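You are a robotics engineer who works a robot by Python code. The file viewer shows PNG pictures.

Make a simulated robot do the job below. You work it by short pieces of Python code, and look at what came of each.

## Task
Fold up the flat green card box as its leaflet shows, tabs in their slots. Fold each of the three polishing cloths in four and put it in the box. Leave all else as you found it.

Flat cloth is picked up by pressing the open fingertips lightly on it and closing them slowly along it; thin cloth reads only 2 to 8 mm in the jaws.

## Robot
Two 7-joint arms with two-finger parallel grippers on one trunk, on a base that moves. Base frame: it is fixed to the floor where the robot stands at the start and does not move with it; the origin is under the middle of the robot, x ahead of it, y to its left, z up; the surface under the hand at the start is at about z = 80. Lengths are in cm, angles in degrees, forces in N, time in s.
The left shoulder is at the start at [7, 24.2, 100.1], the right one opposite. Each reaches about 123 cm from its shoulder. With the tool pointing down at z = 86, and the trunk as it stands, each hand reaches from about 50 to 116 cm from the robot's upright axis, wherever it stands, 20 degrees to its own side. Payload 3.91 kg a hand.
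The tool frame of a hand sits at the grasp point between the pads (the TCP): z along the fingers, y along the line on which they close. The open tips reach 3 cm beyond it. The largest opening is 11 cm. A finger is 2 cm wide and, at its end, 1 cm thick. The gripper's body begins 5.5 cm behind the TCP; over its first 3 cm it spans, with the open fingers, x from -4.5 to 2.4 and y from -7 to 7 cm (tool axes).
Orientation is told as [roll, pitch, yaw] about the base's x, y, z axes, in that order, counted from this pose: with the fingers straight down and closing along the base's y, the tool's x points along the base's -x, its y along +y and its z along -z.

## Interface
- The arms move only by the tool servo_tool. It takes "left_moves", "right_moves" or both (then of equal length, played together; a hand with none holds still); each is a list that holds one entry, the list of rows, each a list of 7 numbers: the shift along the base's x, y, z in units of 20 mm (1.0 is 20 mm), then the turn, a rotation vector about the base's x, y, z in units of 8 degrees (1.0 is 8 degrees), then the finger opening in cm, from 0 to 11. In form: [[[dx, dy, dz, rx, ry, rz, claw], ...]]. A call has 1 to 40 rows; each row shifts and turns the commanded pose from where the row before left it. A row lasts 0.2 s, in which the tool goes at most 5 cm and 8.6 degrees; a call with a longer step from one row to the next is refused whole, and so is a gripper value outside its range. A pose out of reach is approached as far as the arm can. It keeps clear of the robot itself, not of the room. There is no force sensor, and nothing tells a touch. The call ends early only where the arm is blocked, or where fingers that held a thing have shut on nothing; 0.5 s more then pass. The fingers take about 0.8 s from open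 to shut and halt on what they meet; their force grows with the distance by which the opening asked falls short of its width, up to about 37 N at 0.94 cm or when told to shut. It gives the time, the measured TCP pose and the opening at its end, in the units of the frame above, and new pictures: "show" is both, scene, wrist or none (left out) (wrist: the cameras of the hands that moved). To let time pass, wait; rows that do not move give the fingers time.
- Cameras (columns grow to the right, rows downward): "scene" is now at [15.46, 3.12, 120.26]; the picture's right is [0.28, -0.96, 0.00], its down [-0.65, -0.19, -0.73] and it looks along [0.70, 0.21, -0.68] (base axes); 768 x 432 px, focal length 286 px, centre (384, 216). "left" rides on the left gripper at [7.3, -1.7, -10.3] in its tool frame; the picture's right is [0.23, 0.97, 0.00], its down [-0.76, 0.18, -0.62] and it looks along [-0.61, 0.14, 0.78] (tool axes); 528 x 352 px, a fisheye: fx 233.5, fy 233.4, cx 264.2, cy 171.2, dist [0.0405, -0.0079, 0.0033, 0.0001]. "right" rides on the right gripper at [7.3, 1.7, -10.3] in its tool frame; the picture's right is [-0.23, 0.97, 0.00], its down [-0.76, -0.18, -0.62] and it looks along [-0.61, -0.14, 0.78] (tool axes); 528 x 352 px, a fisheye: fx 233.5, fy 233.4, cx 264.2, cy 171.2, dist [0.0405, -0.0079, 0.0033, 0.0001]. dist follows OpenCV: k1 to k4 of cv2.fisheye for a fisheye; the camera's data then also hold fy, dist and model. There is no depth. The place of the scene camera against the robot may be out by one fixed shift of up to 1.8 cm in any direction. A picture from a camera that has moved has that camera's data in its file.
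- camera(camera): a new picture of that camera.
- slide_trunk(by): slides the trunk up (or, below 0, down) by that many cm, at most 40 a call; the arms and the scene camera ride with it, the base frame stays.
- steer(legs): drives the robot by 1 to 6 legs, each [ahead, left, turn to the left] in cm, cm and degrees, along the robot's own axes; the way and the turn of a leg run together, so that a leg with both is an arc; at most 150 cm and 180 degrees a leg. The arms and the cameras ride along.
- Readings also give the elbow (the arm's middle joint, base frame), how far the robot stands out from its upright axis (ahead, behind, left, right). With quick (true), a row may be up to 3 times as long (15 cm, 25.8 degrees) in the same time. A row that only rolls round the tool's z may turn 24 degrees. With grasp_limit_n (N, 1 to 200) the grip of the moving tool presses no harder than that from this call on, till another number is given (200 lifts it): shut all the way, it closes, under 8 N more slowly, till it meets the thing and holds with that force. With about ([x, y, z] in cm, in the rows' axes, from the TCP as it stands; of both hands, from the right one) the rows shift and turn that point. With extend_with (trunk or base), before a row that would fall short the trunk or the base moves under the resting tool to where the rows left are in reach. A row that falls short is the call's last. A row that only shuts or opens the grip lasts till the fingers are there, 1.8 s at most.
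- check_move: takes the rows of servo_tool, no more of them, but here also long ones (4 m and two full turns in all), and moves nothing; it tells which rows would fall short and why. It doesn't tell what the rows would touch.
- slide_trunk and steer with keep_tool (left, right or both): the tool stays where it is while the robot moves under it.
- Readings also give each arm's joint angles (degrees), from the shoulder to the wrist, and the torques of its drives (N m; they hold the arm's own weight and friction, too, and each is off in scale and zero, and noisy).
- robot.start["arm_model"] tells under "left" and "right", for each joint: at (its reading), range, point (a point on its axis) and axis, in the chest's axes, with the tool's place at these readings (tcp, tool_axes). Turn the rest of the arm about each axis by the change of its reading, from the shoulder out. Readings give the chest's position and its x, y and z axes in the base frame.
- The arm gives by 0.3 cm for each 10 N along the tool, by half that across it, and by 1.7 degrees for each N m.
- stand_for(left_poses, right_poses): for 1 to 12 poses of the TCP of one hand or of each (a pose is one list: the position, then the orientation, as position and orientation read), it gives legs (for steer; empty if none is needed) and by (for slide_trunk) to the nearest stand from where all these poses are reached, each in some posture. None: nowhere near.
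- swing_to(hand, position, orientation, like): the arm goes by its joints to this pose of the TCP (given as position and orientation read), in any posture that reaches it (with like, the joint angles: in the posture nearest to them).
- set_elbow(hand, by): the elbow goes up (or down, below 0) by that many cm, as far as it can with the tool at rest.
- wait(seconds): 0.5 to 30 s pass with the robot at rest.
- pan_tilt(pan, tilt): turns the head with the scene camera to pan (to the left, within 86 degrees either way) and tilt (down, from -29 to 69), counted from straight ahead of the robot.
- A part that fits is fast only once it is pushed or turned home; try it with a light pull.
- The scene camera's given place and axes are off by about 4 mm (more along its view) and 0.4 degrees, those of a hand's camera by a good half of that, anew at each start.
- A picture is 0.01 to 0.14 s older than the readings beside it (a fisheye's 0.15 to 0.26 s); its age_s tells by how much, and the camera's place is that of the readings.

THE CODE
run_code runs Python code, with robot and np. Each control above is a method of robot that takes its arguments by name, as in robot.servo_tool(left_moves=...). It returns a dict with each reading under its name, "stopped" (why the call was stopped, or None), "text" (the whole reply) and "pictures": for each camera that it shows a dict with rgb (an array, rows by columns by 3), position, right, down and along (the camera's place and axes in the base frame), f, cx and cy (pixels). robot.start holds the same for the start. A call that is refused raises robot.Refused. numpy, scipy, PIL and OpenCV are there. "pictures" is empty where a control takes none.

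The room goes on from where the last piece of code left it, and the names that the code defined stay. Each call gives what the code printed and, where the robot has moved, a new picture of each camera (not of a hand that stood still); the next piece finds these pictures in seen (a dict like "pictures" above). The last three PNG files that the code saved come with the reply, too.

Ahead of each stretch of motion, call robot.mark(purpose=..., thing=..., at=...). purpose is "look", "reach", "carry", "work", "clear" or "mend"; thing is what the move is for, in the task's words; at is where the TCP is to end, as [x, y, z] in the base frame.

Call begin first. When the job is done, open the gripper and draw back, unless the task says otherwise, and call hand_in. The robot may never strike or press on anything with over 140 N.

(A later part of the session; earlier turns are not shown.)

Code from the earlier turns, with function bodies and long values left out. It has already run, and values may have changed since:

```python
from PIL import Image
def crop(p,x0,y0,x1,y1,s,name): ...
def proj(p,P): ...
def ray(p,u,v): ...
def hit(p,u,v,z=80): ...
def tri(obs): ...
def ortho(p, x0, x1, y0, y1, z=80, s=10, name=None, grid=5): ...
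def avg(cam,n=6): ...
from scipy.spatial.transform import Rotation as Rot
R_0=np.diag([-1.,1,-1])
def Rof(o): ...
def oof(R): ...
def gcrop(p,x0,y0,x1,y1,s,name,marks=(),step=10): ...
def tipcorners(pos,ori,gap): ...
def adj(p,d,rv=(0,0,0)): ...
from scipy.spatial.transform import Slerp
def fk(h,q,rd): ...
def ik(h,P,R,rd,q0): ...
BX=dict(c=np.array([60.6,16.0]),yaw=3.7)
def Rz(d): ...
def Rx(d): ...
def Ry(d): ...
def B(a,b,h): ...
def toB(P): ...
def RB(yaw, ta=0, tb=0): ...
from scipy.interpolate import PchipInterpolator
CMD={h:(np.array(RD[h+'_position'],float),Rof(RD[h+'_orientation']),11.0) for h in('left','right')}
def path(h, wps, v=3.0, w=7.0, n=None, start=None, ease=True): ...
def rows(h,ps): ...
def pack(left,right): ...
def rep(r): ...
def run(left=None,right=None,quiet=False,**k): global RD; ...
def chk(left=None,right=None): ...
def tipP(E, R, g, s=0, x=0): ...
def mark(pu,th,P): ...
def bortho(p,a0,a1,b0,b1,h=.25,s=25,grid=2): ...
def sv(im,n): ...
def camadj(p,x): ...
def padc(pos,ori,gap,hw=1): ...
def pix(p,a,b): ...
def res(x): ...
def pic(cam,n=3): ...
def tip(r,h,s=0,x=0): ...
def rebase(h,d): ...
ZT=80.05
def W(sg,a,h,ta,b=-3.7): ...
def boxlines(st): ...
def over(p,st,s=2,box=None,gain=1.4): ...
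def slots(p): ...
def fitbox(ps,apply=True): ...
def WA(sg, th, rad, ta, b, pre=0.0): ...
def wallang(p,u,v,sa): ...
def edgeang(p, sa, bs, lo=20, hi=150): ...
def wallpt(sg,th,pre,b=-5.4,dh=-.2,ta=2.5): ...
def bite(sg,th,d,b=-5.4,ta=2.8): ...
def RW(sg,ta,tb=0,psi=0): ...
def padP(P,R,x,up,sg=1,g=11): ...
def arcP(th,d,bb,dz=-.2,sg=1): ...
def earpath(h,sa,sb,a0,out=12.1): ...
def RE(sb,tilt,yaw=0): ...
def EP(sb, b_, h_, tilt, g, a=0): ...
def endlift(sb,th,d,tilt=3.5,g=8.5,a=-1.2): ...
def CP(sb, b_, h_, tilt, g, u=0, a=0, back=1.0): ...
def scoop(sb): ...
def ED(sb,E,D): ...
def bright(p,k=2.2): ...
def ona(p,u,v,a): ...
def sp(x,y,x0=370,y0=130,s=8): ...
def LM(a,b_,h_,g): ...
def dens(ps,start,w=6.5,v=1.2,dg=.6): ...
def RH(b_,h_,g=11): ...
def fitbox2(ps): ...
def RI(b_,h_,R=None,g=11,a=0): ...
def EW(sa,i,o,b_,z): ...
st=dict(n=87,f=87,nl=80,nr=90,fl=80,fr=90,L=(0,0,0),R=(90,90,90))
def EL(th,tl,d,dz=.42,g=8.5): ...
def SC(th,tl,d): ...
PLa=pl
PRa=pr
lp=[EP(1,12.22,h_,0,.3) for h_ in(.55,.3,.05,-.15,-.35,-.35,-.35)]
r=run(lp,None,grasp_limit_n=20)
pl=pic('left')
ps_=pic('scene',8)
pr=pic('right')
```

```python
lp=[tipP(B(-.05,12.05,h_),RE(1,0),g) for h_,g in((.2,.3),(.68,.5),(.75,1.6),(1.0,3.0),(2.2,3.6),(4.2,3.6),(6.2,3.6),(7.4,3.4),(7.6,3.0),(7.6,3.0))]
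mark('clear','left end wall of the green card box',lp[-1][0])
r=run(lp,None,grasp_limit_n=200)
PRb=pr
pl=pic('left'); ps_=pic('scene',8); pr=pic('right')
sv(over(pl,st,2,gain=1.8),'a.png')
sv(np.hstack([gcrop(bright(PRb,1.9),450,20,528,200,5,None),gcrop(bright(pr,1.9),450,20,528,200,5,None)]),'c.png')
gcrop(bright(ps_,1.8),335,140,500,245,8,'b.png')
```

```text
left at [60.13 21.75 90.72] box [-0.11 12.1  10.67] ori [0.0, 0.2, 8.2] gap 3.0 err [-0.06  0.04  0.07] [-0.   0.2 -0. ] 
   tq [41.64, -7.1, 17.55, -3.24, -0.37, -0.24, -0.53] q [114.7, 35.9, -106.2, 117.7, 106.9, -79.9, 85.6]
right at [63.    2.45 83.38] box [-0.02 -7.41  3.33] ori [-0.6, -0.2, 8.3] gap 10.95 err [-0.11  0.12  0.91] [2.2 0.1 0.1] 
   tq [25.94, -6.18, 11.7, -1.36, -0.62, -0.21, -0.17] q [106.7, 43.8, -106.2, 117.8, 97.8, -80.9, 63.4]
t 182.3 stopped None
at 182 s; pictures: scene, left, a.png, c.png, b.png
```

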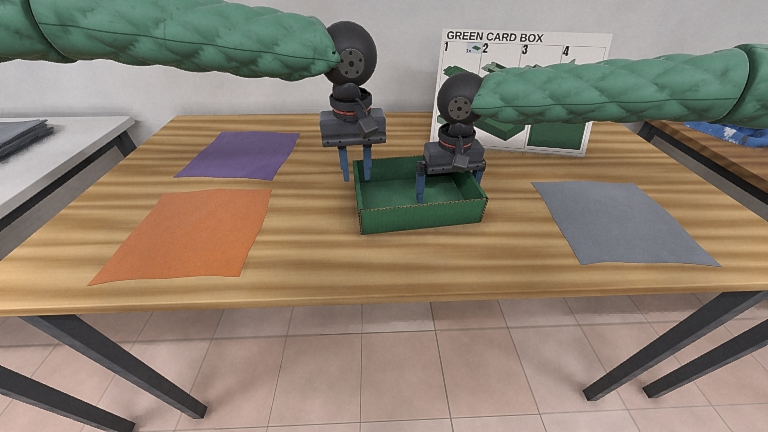

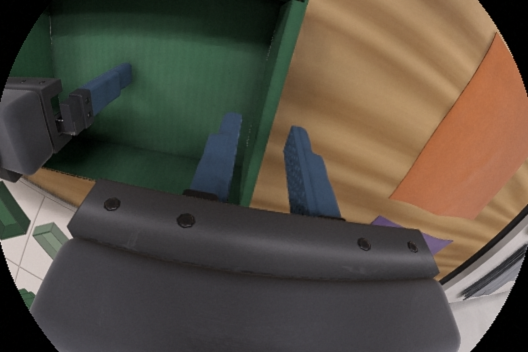

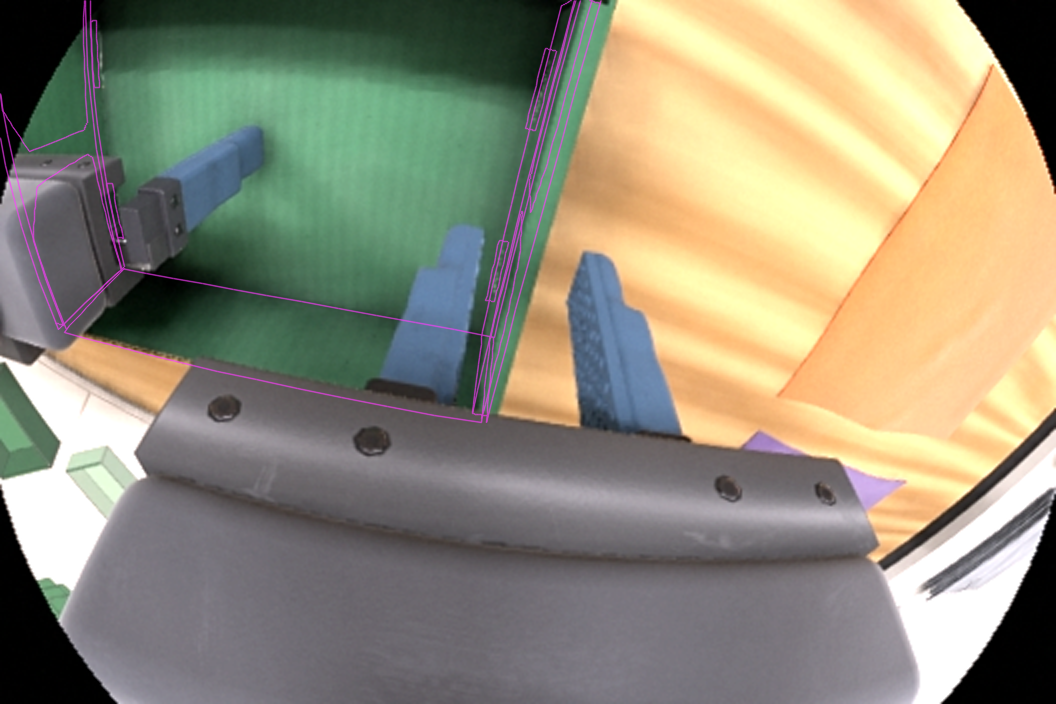

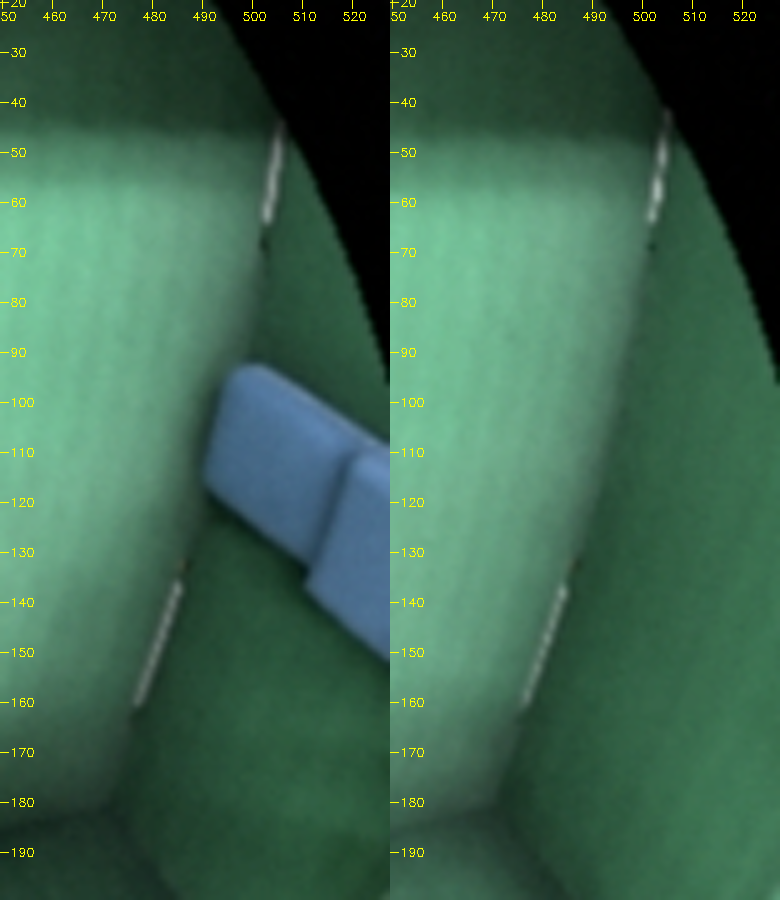

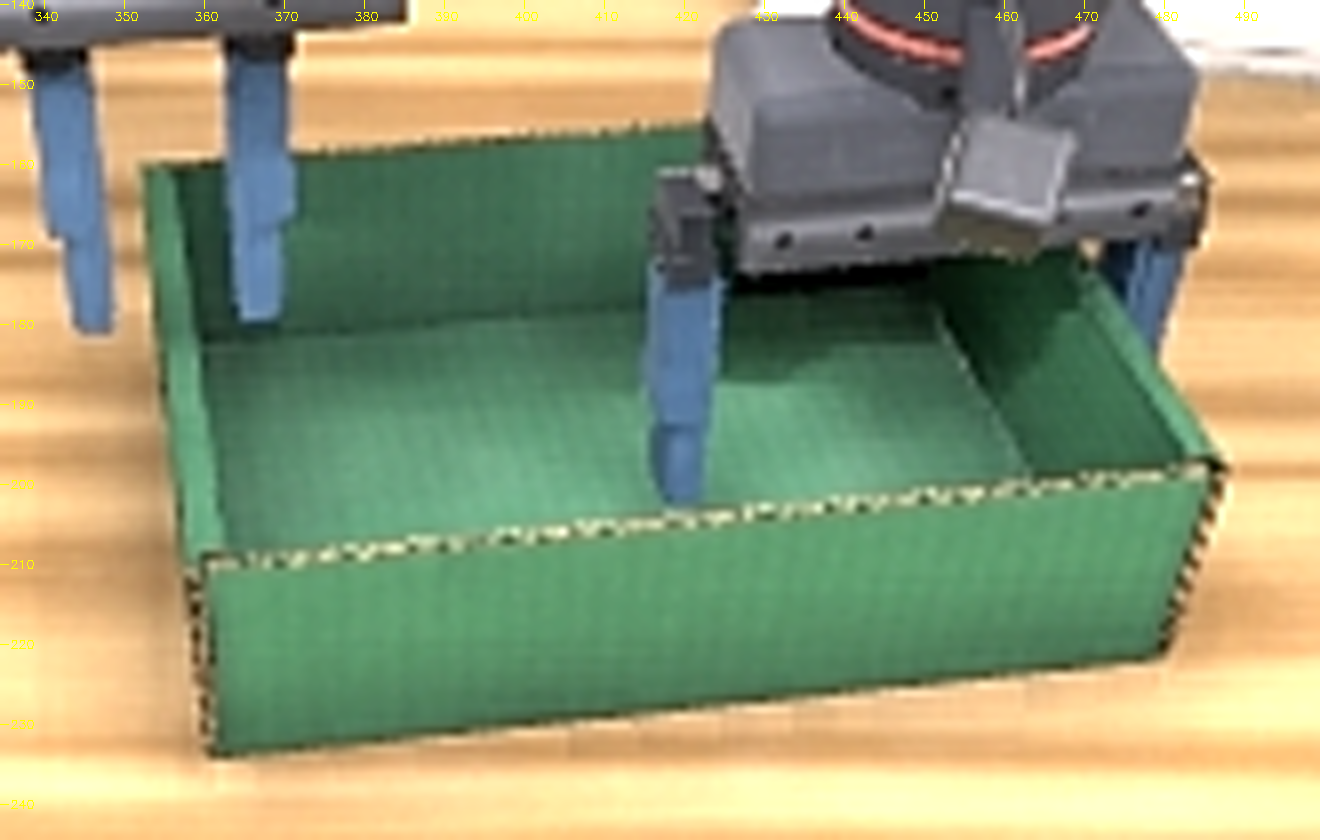

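```python
PRc=pr
lp=[tipP(B(0,b_,h_),RE(1,tl),g) for b_,h_,tl,g in((12.1,7.6,-2,1.2),(12.15,7.4,-4,0),(12.15,7.0,-5,0),(12.15,6.6,-5,0),(12.15,6.2,-5,0),(12.15,5.85,-5,0),(12.15,5.75,-5,0),(12.15,5.75,-5,0))]
mark('work','left inner wall of the green card box: press its top down',lp[-1][0])
r=run(lp,None); print(tip(r,'left'))
pl=pic('left'); pr=pic('right',8); PRd=pr
sv(np.hstack([gcrop(bright(q,2.2),460,30,520,180,7,None) for q in (PRa,PRc,PRd)]),'c.png')
sv(over(pl,st,2,gain=1.8),'a.png')
```

```text
left at [60.24 21.46 89.55] box [-0.04 11.8   9.5 ] ori [4.9, -0.3, 8.1] gap 0.0 err [-0.02 -0.1   0.76] [-0.1 -0.3 -0.1] 
   tq [31.46, -7.71, 8.94, -0.95, -0.04, -0.15, -0.3] q [114.6, 33.4, -107.6, 116.7, 106.0, -82.8, 86.6]
right at [63.    2.44 83.38] box [-0.03 -7.42  3.33] ori [-0.5, -0.3, 8.3] gap 10.95 err [-0.11  0.11  0.91] [2.3 0.  0.1] 
   tq [25.28, -3.82, 11.61, -1.02, -0.63, -0.2, -0.1] q [106.7, 43.8, -106.2, 117.7, 97.7, -80.8, 63.4]
t 183.9 stopped None
[-0.02212828 12.05219224  6.51100508]
at 184 s; pictures: scene, left, c.png, a.png
```

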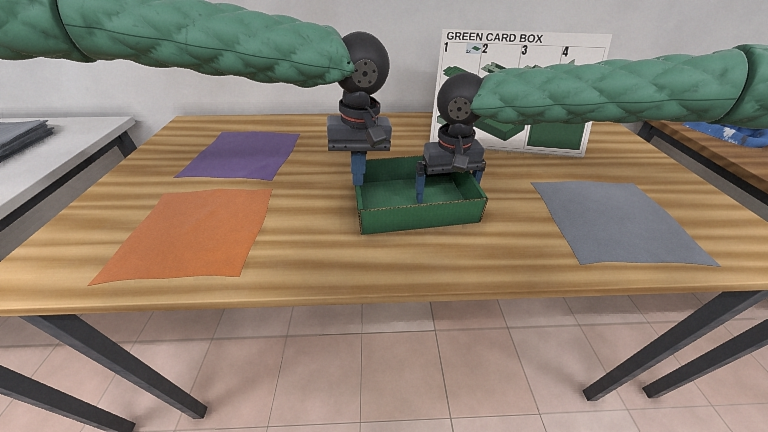

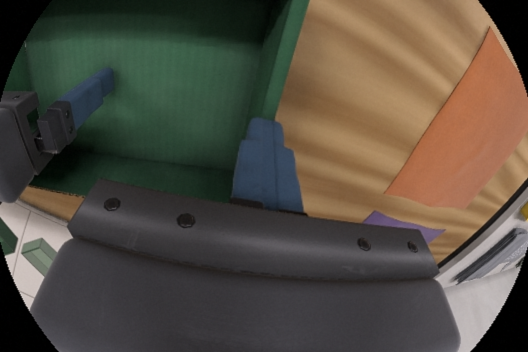

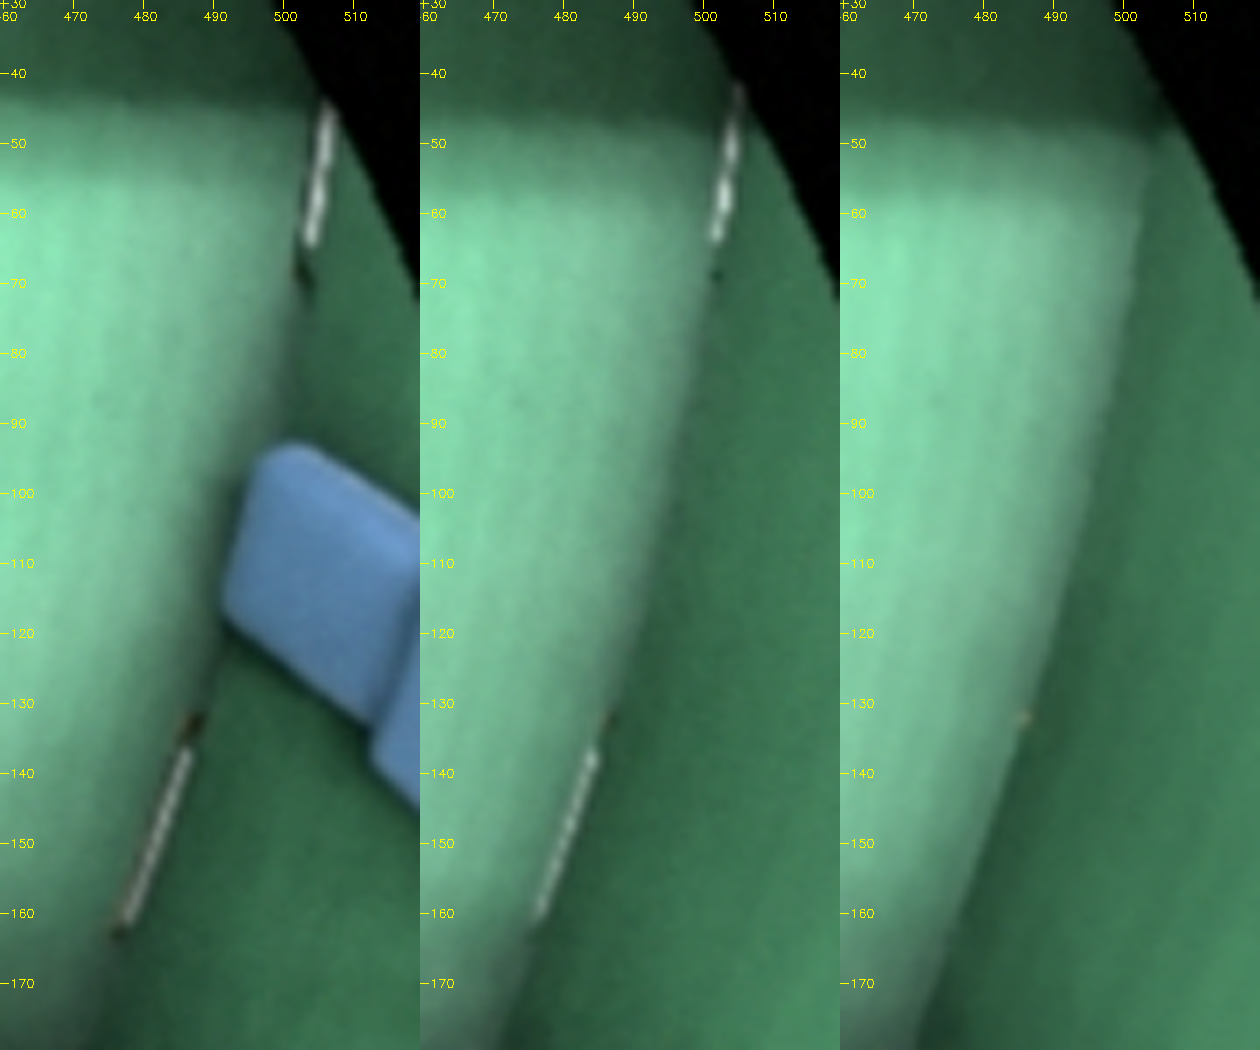

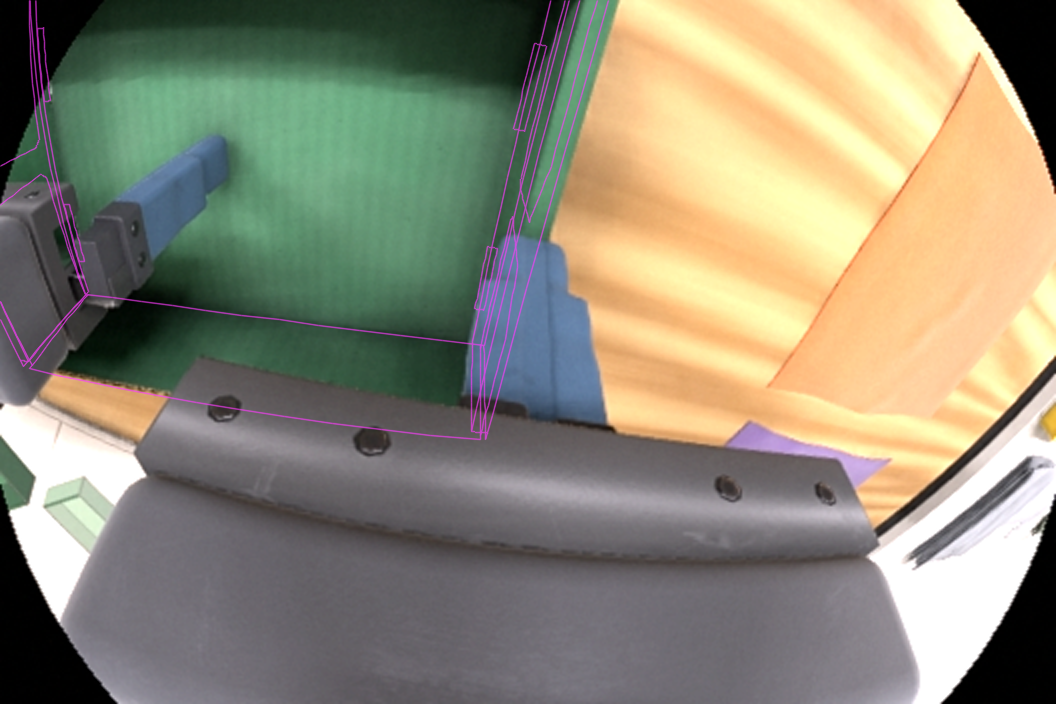

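```python
lp=[tipP(B(0,b_,h_),RE(1,tl),g) for b_,h_,tl,g in((12.15,6.3,-5,0),(12.15,7.0,-5,0),(12.3,8.0,-3,0),(12.3,8.0,-3,0))]
mark('clear','left inner wall of the green card box',lp[-1][0])
r=run(lp,None)
pl=pic('left',8); pr=pic('right',8); PRe=pr
sv(np.hstack([gcrop(bright(q,2.2),460,30,520,180,7,None) for q in (PRc,PRd,PRe)]),'c.png')
gcrop(bright(pl,2.0),0,0,330,220,4,'a.png')
```

```text
left at [60.15 21.78 91.06] box [-0.08 12.13 11.01] ori [3.0, 0.3, 8.1] gap 0.0 err [-0.08 -0.03  0.01] [-0.   0.3 -0.1] 
   tq [42.26, -6.96, 16.81, -3.74, -0.46, -0.38, -0.49] q [115.4, 34.6, -106.8, 117.0, 107.5, -82.3, 85.7]
right at [63.    2.44 83.38] box [-0.03 -7.42  3.33] ori [-0.5, -0.2, 8.3] gap 10.97 err [-0.11  0.11  0.91] [2.3 0.1 0.1] 
   tq [26.79, -6.4, 12.12, -0.64, -0.78, -0.16, 0.18] q [106.7, 43.8, -106.2, 117.8, 97.8, -80.8, 63.4]
t 185.0 stopped None
at 185 s; pictures: scene, left, c.png, a.png
```

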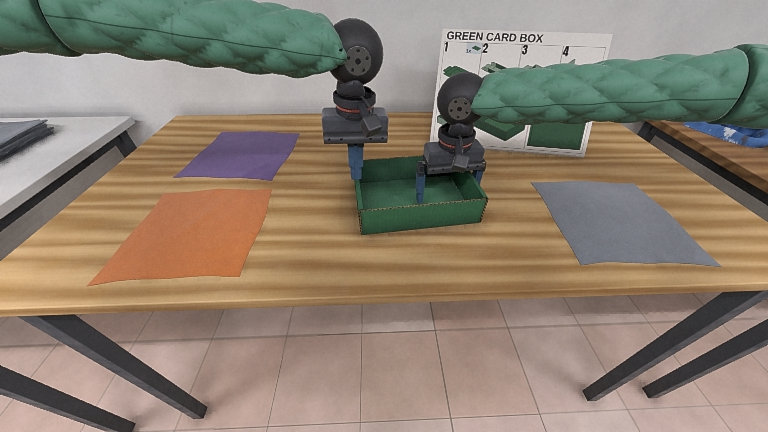

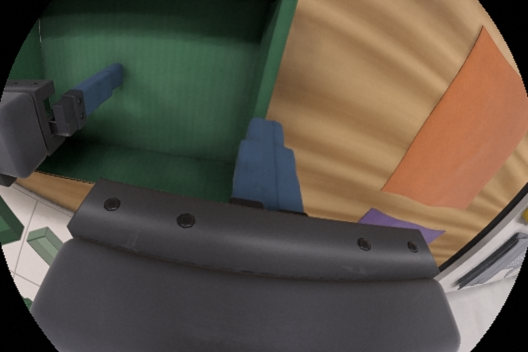

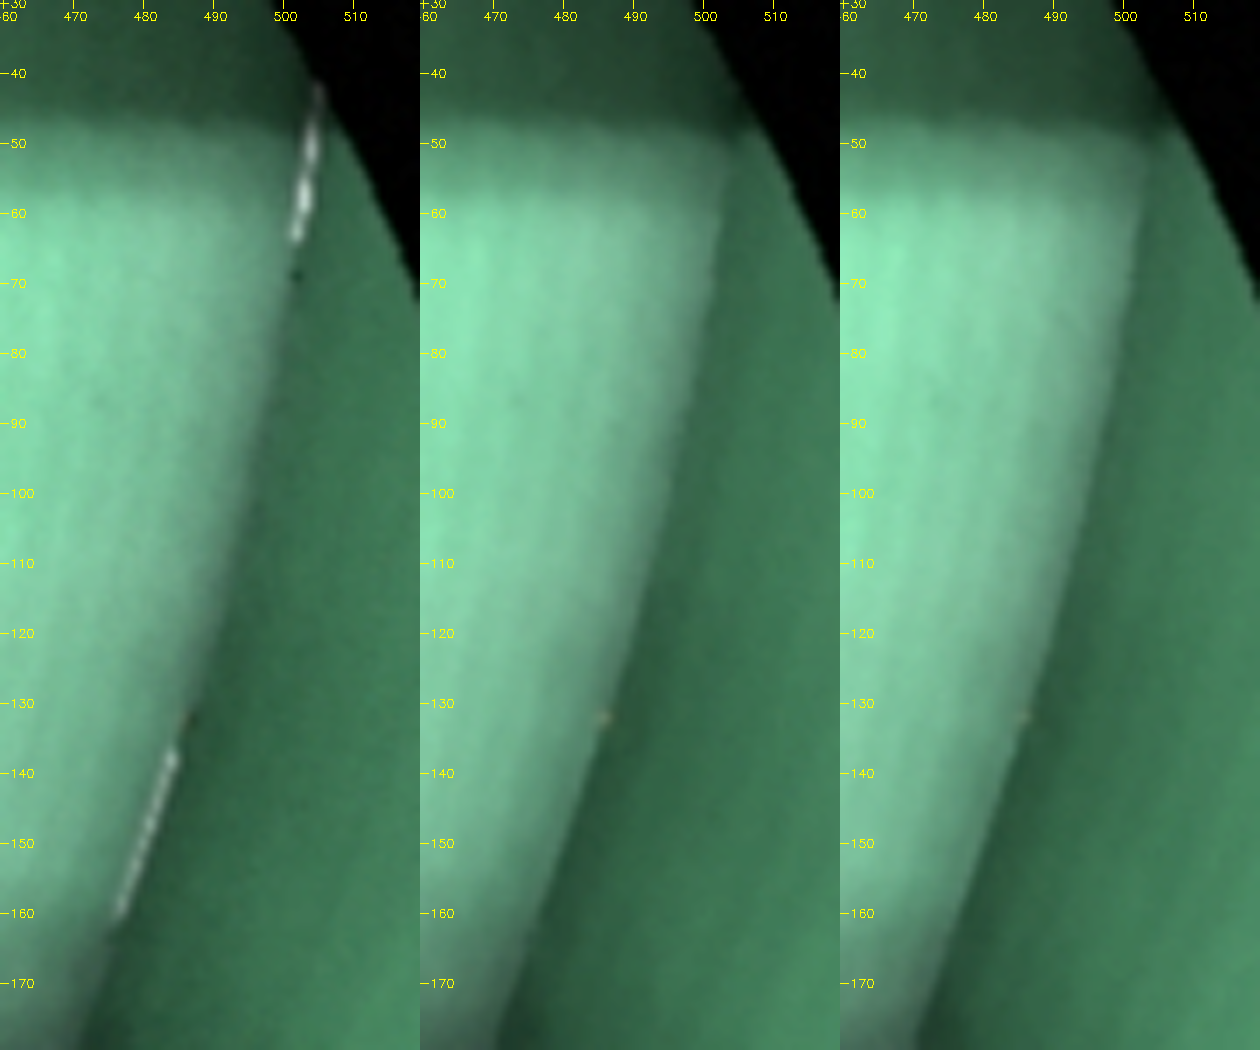

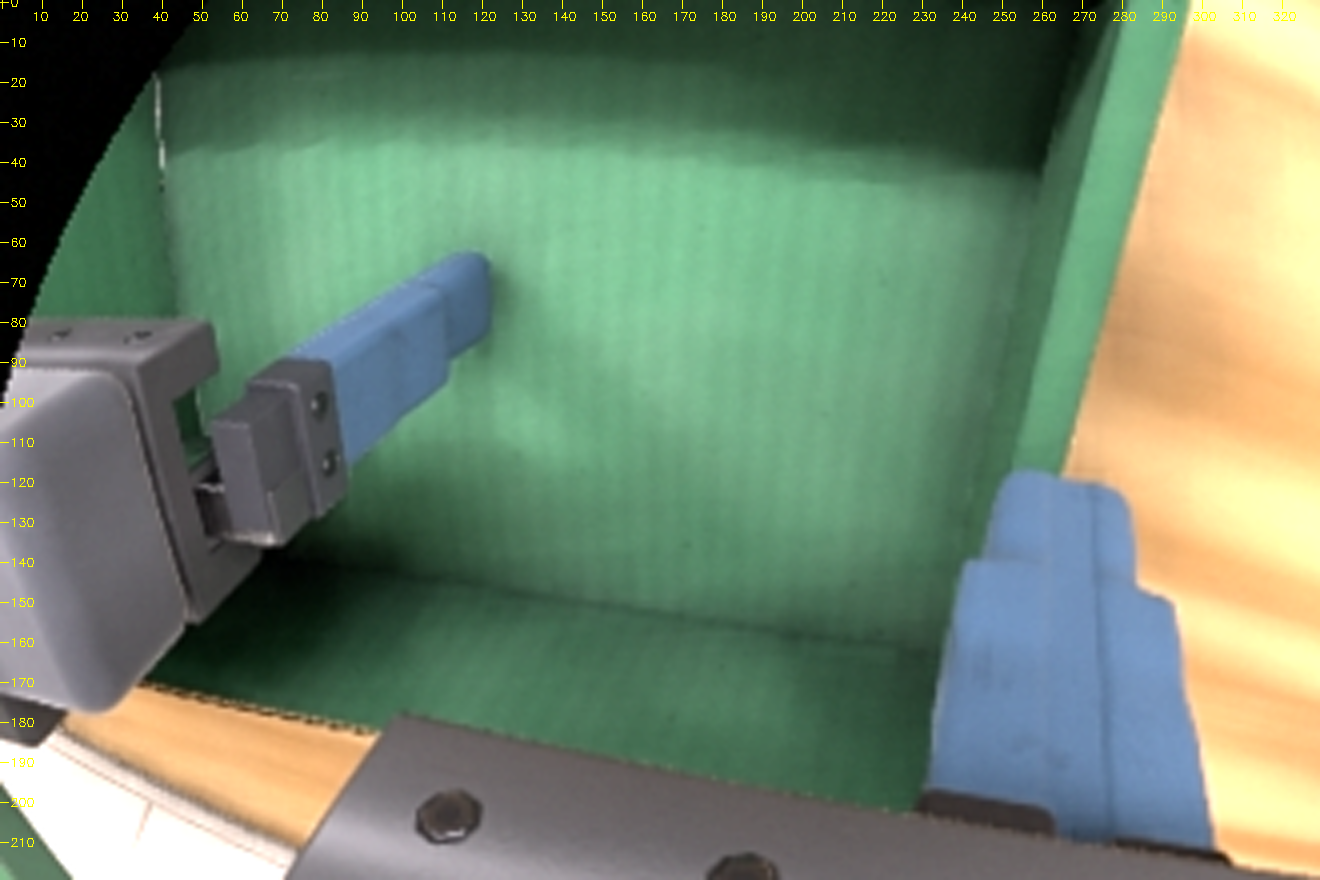

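```python
print(toB(CMD['right'][0]))
rp=[tipP(B(0,b_,h_),RE(-1,tl),g) for b_,h_,tl,g in((-7.65,.3,-2.5,11),(-7.75,1.6,-2,11),(-7.9,4.2,-2,11),(-8.3,6.9,-2,11),(-9.4,8.0,-3,8.5),(-10.7,8.2,-3.5,5.8),(-11.7,8.1,-4,3.0),(-12.15,7.8,-4.5,.5),(-12.2,7.4,-5,0),(-12.2,7.0,-5,0),(-12.2,6.6,-5,0),(-12.2,6.2,-5,0),(-12.2,5.85,-5,0),(-12.2,5.7,-5,0),(-12.2,5.7,-5,0))]
mark('work','right inner wall of the green card box: press its top down',rp[-1][0])
PLe=pl
r=run(None,rp,grasp_limit_n=200); print(tip(r,'right'))
pl=pic('left',8); pr=pic('right',8)
sv(np.hstack([gcrop(bright(q,2.2),10,0,90,150,7,None) for q in (PLe,pl)]),'c.png')
gcrop(bright(pr,2.0),200,0,528,220,4,'a.png')
```

```text
[ 0.0724411  -7.54485581  2.41509215]
left at [60.13 21.82 91.04] box [-0.1  12.17 10.99] ori [3.0, 0.2, 8.1] gap 0.0 err [-0.1   0.01 -0.01] [-0.   0.2 -0.1] 
   tq [41.73, -6.61, 16.94, -4.35, -0.29, -0.32, -0.49] q [115.4, 34.6, -106.8, 116.9, 107.5, -82.3, 85.7]
right at [63.52 -2.03 89.64] box [ -0.15 -11.92   9.59] ori [-4.6, -0.4, 8.2] gap 0.0 err [-0.15 -0.    0.9 ] [ 0.5 -0.3 -0. ] 
   tq [22.78, -8.74, 11.15, -3.57, -0.3, 0.84, -0.15] q [111.9, 46.9, -105.6, 117.3, 100.5, -87.6, 59.7]
t 188.1 stopped None
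[ -0.12951255 -12.16225888   6.59973624]
at 188 s; pictures: scene, right, c.png, a.png
```

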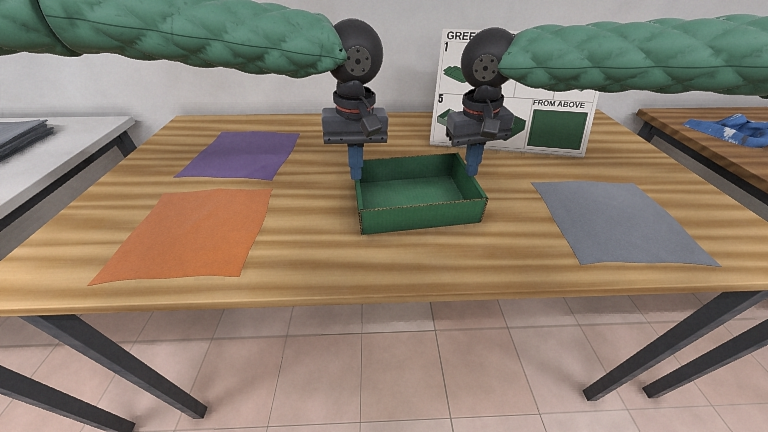

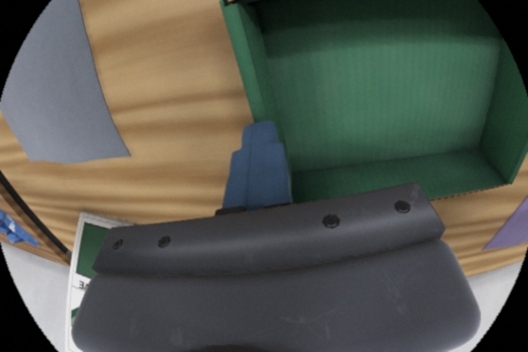

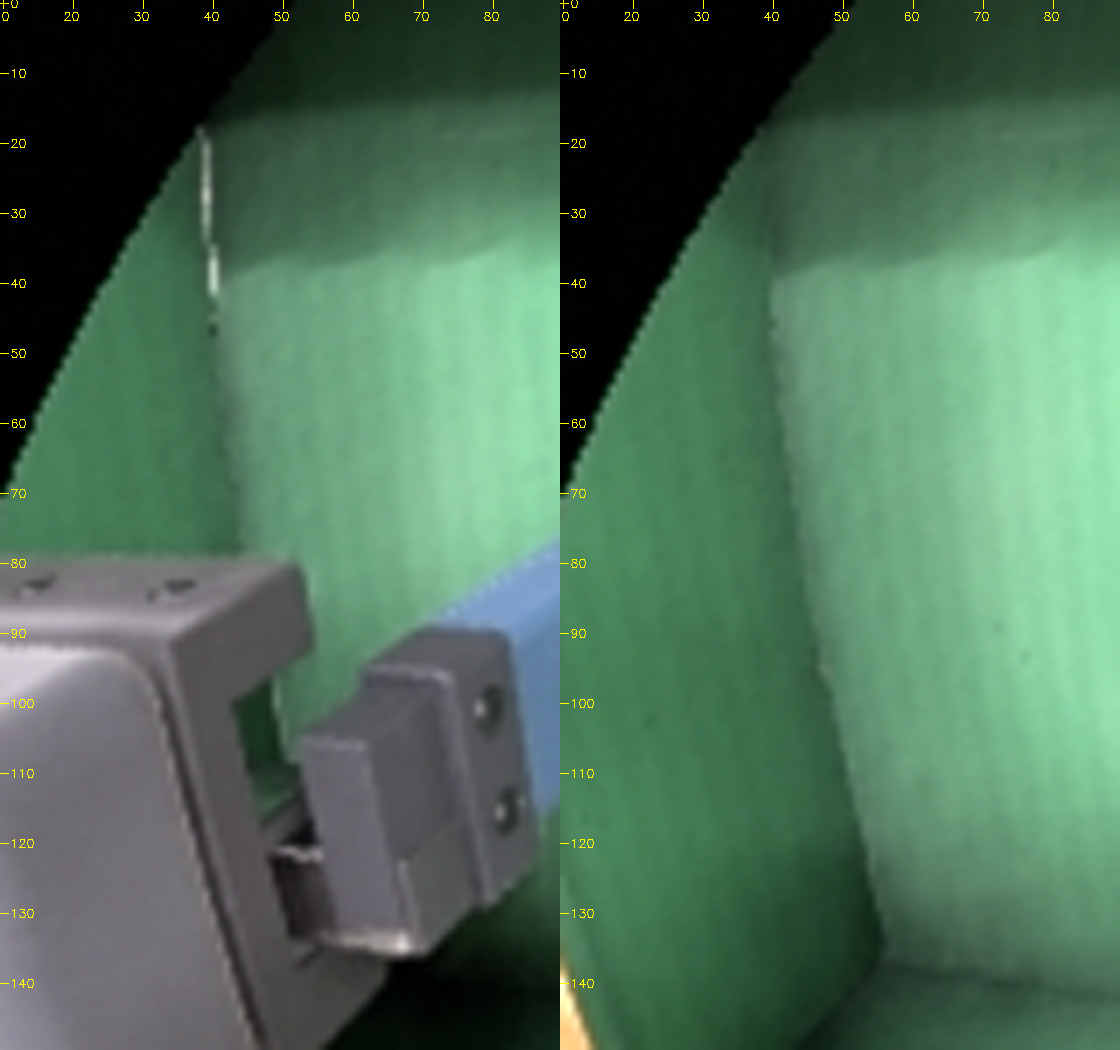

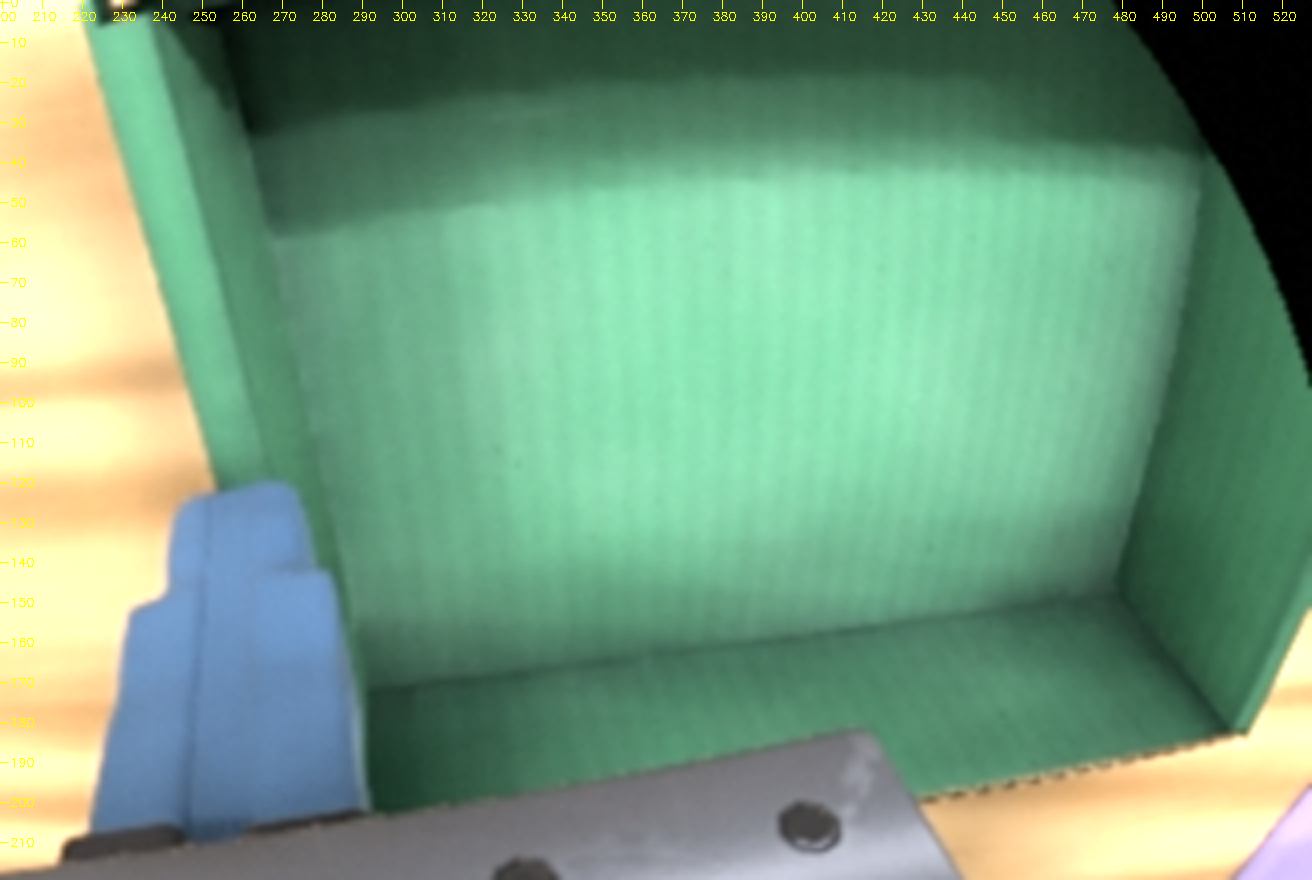

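```python
ps_=pic('scene',10); pl=pic('left',6); pr=pic('right',6)
ortho(ps_,35,102,35,75,z=ZT+.1,s=14,name='a.png',grid=5)
ortho(ps_,38,76,-50,-12,z=ZT+.1,s=20,name='b.png',grid=5)
ortho(pl,35,102,35,75,z=ZT+.1,s=14,name='c.png',grid=5)
```

```text
at 188 s; pictures: a.png, b.png, c.png
```

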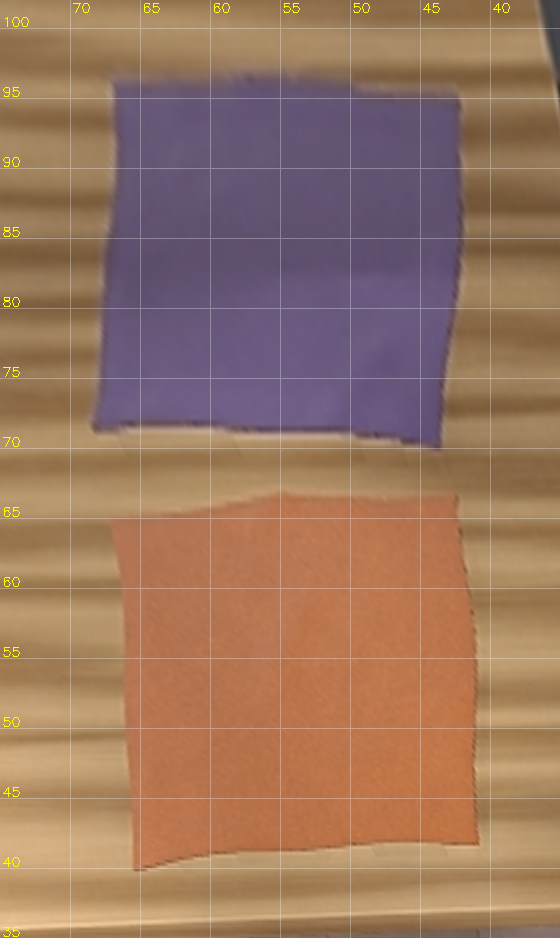

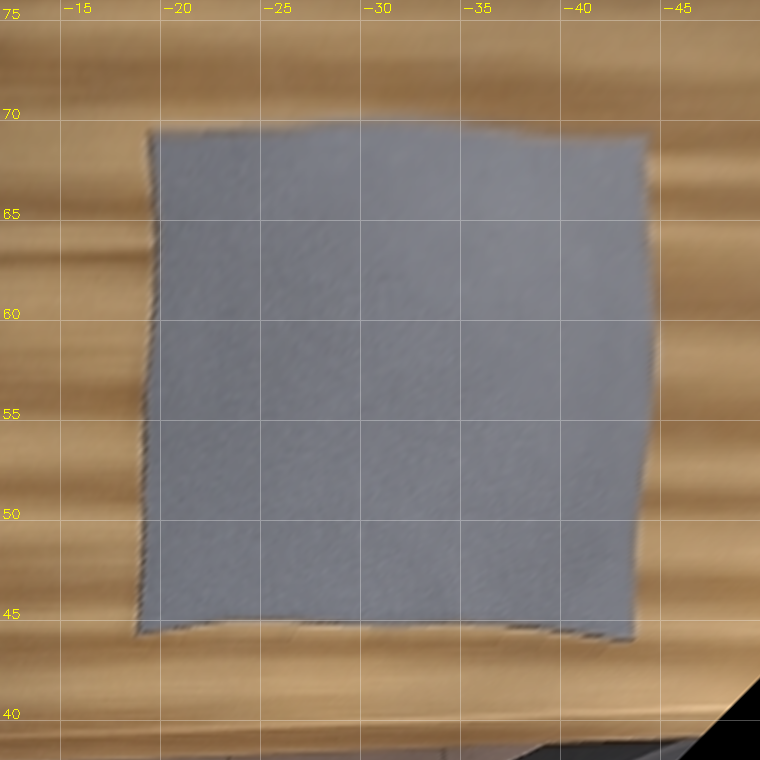

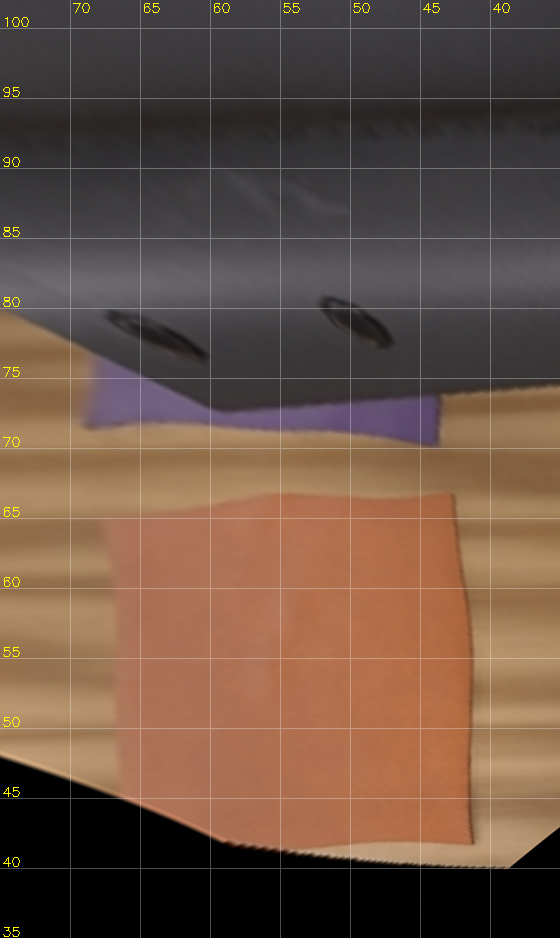

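```python
def pair(c,psi,half,h,g,out=0,ta=0,dx=0):
    # both hands on a fold line through c; psi: turn of the line from +y; dx: shift along the closing line; ta: tips lean toward +dx
    Rp=Rz(psi); o=[]
    for s in(1,-1):
        R=Rp@Ry(-ta)@Rx(-s*out)@Rz(-s*90)@R_0
        E=np.r_[c[0],c[1],ZT+h]+Rp@np.array([dx,s*half,0])
        o.append(tipP(E,R,g))
    return o
CL=dict(orange=((53.25,53.9),3.9),purple=((83.2,55.3),-2.9),grey=((56.7,-31.55),-1.0))
def chkp(ps): 
    return chk([p[0] for p in ps],[p[1] for p in ps])
print([np.round(oof(p[1])) for p in pair((50,50),0,10,0,5,8,20)])
up=[(CMD[h][0]+[0,0,6],CMD[h][1],3) for h in('left','right')]
bc=BX['c']; by=BX['yaw']
for nm,sg in(('orange',1),('purple',1),('grey',-1),('grey',1)):
    c,ps=CL[nm]
    seq=[up,pair(c,ps,10.5,12,5),pair(c,ps,10.5,0,5),pair(c,ps,10.5,14,0),pair(c,ps,10.5,1,0,0,-35,8),pair(c,ps+sg*45,10,6,5,4),pair(c,ps+sg*90,4.8,5,5,8),pair(c,ps+sg*90,4.8,0,5,8),pair(c,ps+sg*90,4.8,19,0,8),pair(bc,by+sg*90,4.8,19,0,8),pair(bc,by+sg*90,4.8,1,0,8,30),pair(bc,by+sg*90,4.8,1,0,8,-30)]
    print('==',nm,sg)
    try: chkp(seq)
    except Exception as e: print(e)
```

```text
[array([ 20.,  -8., -93.]), array([-20.,  -8.,  93.])]
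== orange 1
every row is in reach
== purple 1
left hand would fall short: row 5 (row 5: joint 6 at its end (1 is at the shoulder); short by 0.6 cm and 1.0 degrees; another posture of the arm reaches the last pose; with extend_with the robot looks for a place from which the rows are in reach)
right hand would fall short: row 5, 6, 7, 8, 9, 10 (row 5: joint 2 at its end (1 is at the shoulder); short by 8.7 cm and 18.0 degrees; the last pose is in reach with the trunk moved by 10.0 cm; with extend_with the robot looks for a place from which the rows are in reach)
== grey -1
left hand would fall short: row 9 (row 9: the arm would meet the robot's body; short by 6.5 cm and 0.0 degrees; the last pose is in reach with the trunk moved by 10.0 cm; with extend_with the robot looks for a place from which the rows are in reach)
== grey 1
every row is in reach
at 188 s; pictures: scene
```

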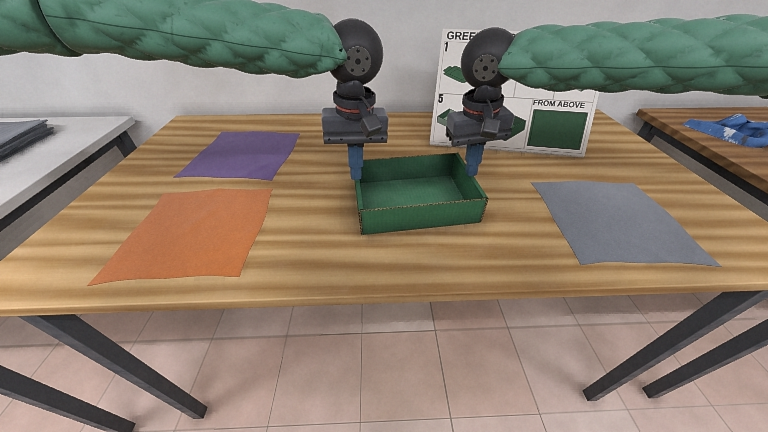

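```python
def path2(wps,v=4.3,w=8.0,n=None,start=None,ease=True):
    # wps: list of [left pose, right pose]; both hands reach each waypoint together
    pts=[start or [CMD['left'],CMD['right']]]+list(wps)
    d=[max(max(np.linalg.norm(b[i][0]-a[i][0])/v,np.degrees(Rot.from_matrix(b[i][1]@a[i][1].T).magnitude())/w,abs(b[i][2]-a[i][2])/2.5,1e-3) for i in(0,1)) for a,b in zip(pts,pts[1:])]
    T=np.r_[0,np.cumsum(d)]
    if n is None: n=max(1,int(np.ceil(T[-1]+(1.5 if ease and T[-1]>2 else 0))))
    wt=np.ones(n)
    if ease and n>=4: wt[0]=wt[-1]=.45; wt[1]=wt[-2]=.85
    ts=np.minimum(np.cumsum(wt)/wt.sum()*T[-1],T[-1]); o=[]
    for i in(0,1):
        fp=PchipInterpolator(T,np.array([np.r_[p[i][0],p[i][2]] for p in pts])); sl=Slerp(T,Rot.from_matrix(np.array([p[i][1] for p in pts])))
        o.append([(fp(t)[:3],sl(t).as_matrix(),float(np.clip(fp(t)[3],0,11))) for t in ts])
    return [list(x) for x in zip(*o)]
def mix(a,b,t,z=None,g=None):
    P=a[0]+(b[0]-a[0])*t
    if z is not None: P=np.r_[P[:2],z]
    return (P,Slerp([0,1],Rot.from_matrix([a[1],b[1]]))(t).as_matrix(),a[2]+(b[2]-a[2])*t if g is None else g)
def run2(ps,**k): return run([p[0] for p in ps],[p[1] for p in ps],**k)
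def steps(ps):
    for i,h in enumerate(('left','right')):
        rr=np.array(rows(h,[p[i] for p in ps])); print(h,len(ps),'max step',round(np.linalg.norm(rr[:,:3],axis=1).max()*2,2),round(np.linalg.norm(rr[:,3:6],axis=1).max()*8,2))
try:
    print('test of hand-hand clearance'); chkp([up,pair(*CL['orange'],10.5,12,5),pair(*CL['orange'],4.8,12,5),pair(*CL['orange'],2.5,12,5)])
except Exception as e: print(e)
c,psi=CL['orange']; hv=pair(c,psi,10.3,4.0,5)
A=[CMD['left'],CMD['right']]
w0=[mix(A[0],hv[0],.02,ZT+11.5),mix(A[1],hv[1],0,ZT+10.6)]
ps=[w0]+path2([[mix(A[i],hv[i],.2,ZT+13) for i in(0,1)],[mix(A[i],hv[i],.65,ZT+12.2) for i in(0,1)],hv],start=w0)+[hv]
steps(ps); chkp(ps)
```

```text
test of hand-hand clearance
left hand would fall short: row 4 (row 4: the arm would meet the other arm; short by 2.0 cm and 0.0 degrees; another posture of the arm reaches the last pose; with extend_with the robot looks for a place from which the rows are in reach)
right hand would fall short: row 4 (row 4: the arm would meet the other arm; short by 1.1 cm and 0.0 degrees; the last pose is in reach with the trunk moved by 20.0 cm; with extend_with the robot looks for a place from which the rows are in reach)
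left 16 max step 3.66 7.41
right 16 max step 3.92 7.09
every row is in reach
at 188 s; pictures: scene
```

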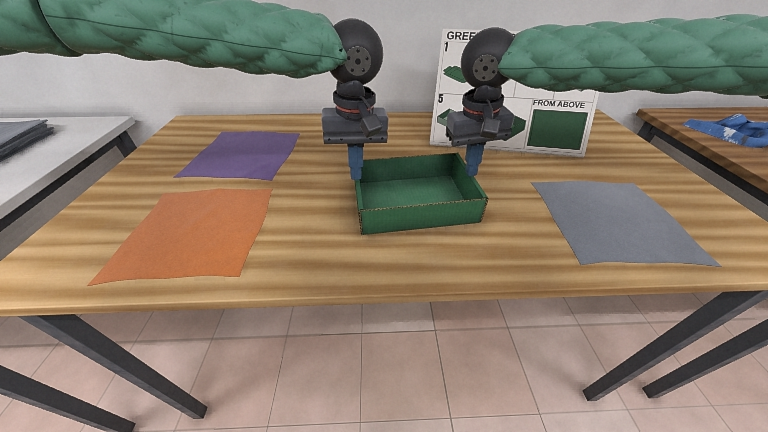

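```python
mark('reach','orange polishing cloth',hv[0][0])
r=run2(ps); print(r['left_elbow'],r['right_elbow'])
pl=pic('left',5); pr=pic('right',5); ps_=pic('scene',5)
a=ortho(pl,35,72,50,75,z=ZT+.15,s=24,name='a.png',grid=2); b=ortho(pr,35,72,33,58,z=ZT+.15,s=24,name='b.png',grid=2)
sv(np.hstack([np.array(Image.open('a.png')),np.array(Image.open('b.png'))]),'c.png')
```

```text
left at [52.54 64.18 87.11] box [-1.55 55.18  7.06] ori [-0.2, 0.0, -86.2] gap 5.1 err [-0.01  0.    0.06] [-0.   0.2 -0.1] 
   tq [20.23, -17.47, 16.51, 0.48, -0.43, -0.28, -0.36] q [112.7, 83.7, -105.1, 125.2, 95.9, -94.7, -44.9]
right at [53.86 43.53 87.15] box [-3.2  34.55  7.1 ] ori [0.2, -0.3, 93.9] gap 5.1 err [-0.09 -0.09  0.1 ] [0.3 0.2 0. ] 
   tq [40.6, 3.29, 24.37, -3.14, -0.26, 0.87, 0.01] q [102.4, 2.7, -94.0, 101.1, 101.3, -83.8, 3.7]
t 192.7 stopped None
[12.0, 93.7, 102.4] [56.0, -6.9, 111.0]
at 193 s; pictures: scene, right, left, a.png, b.png, c.png
```

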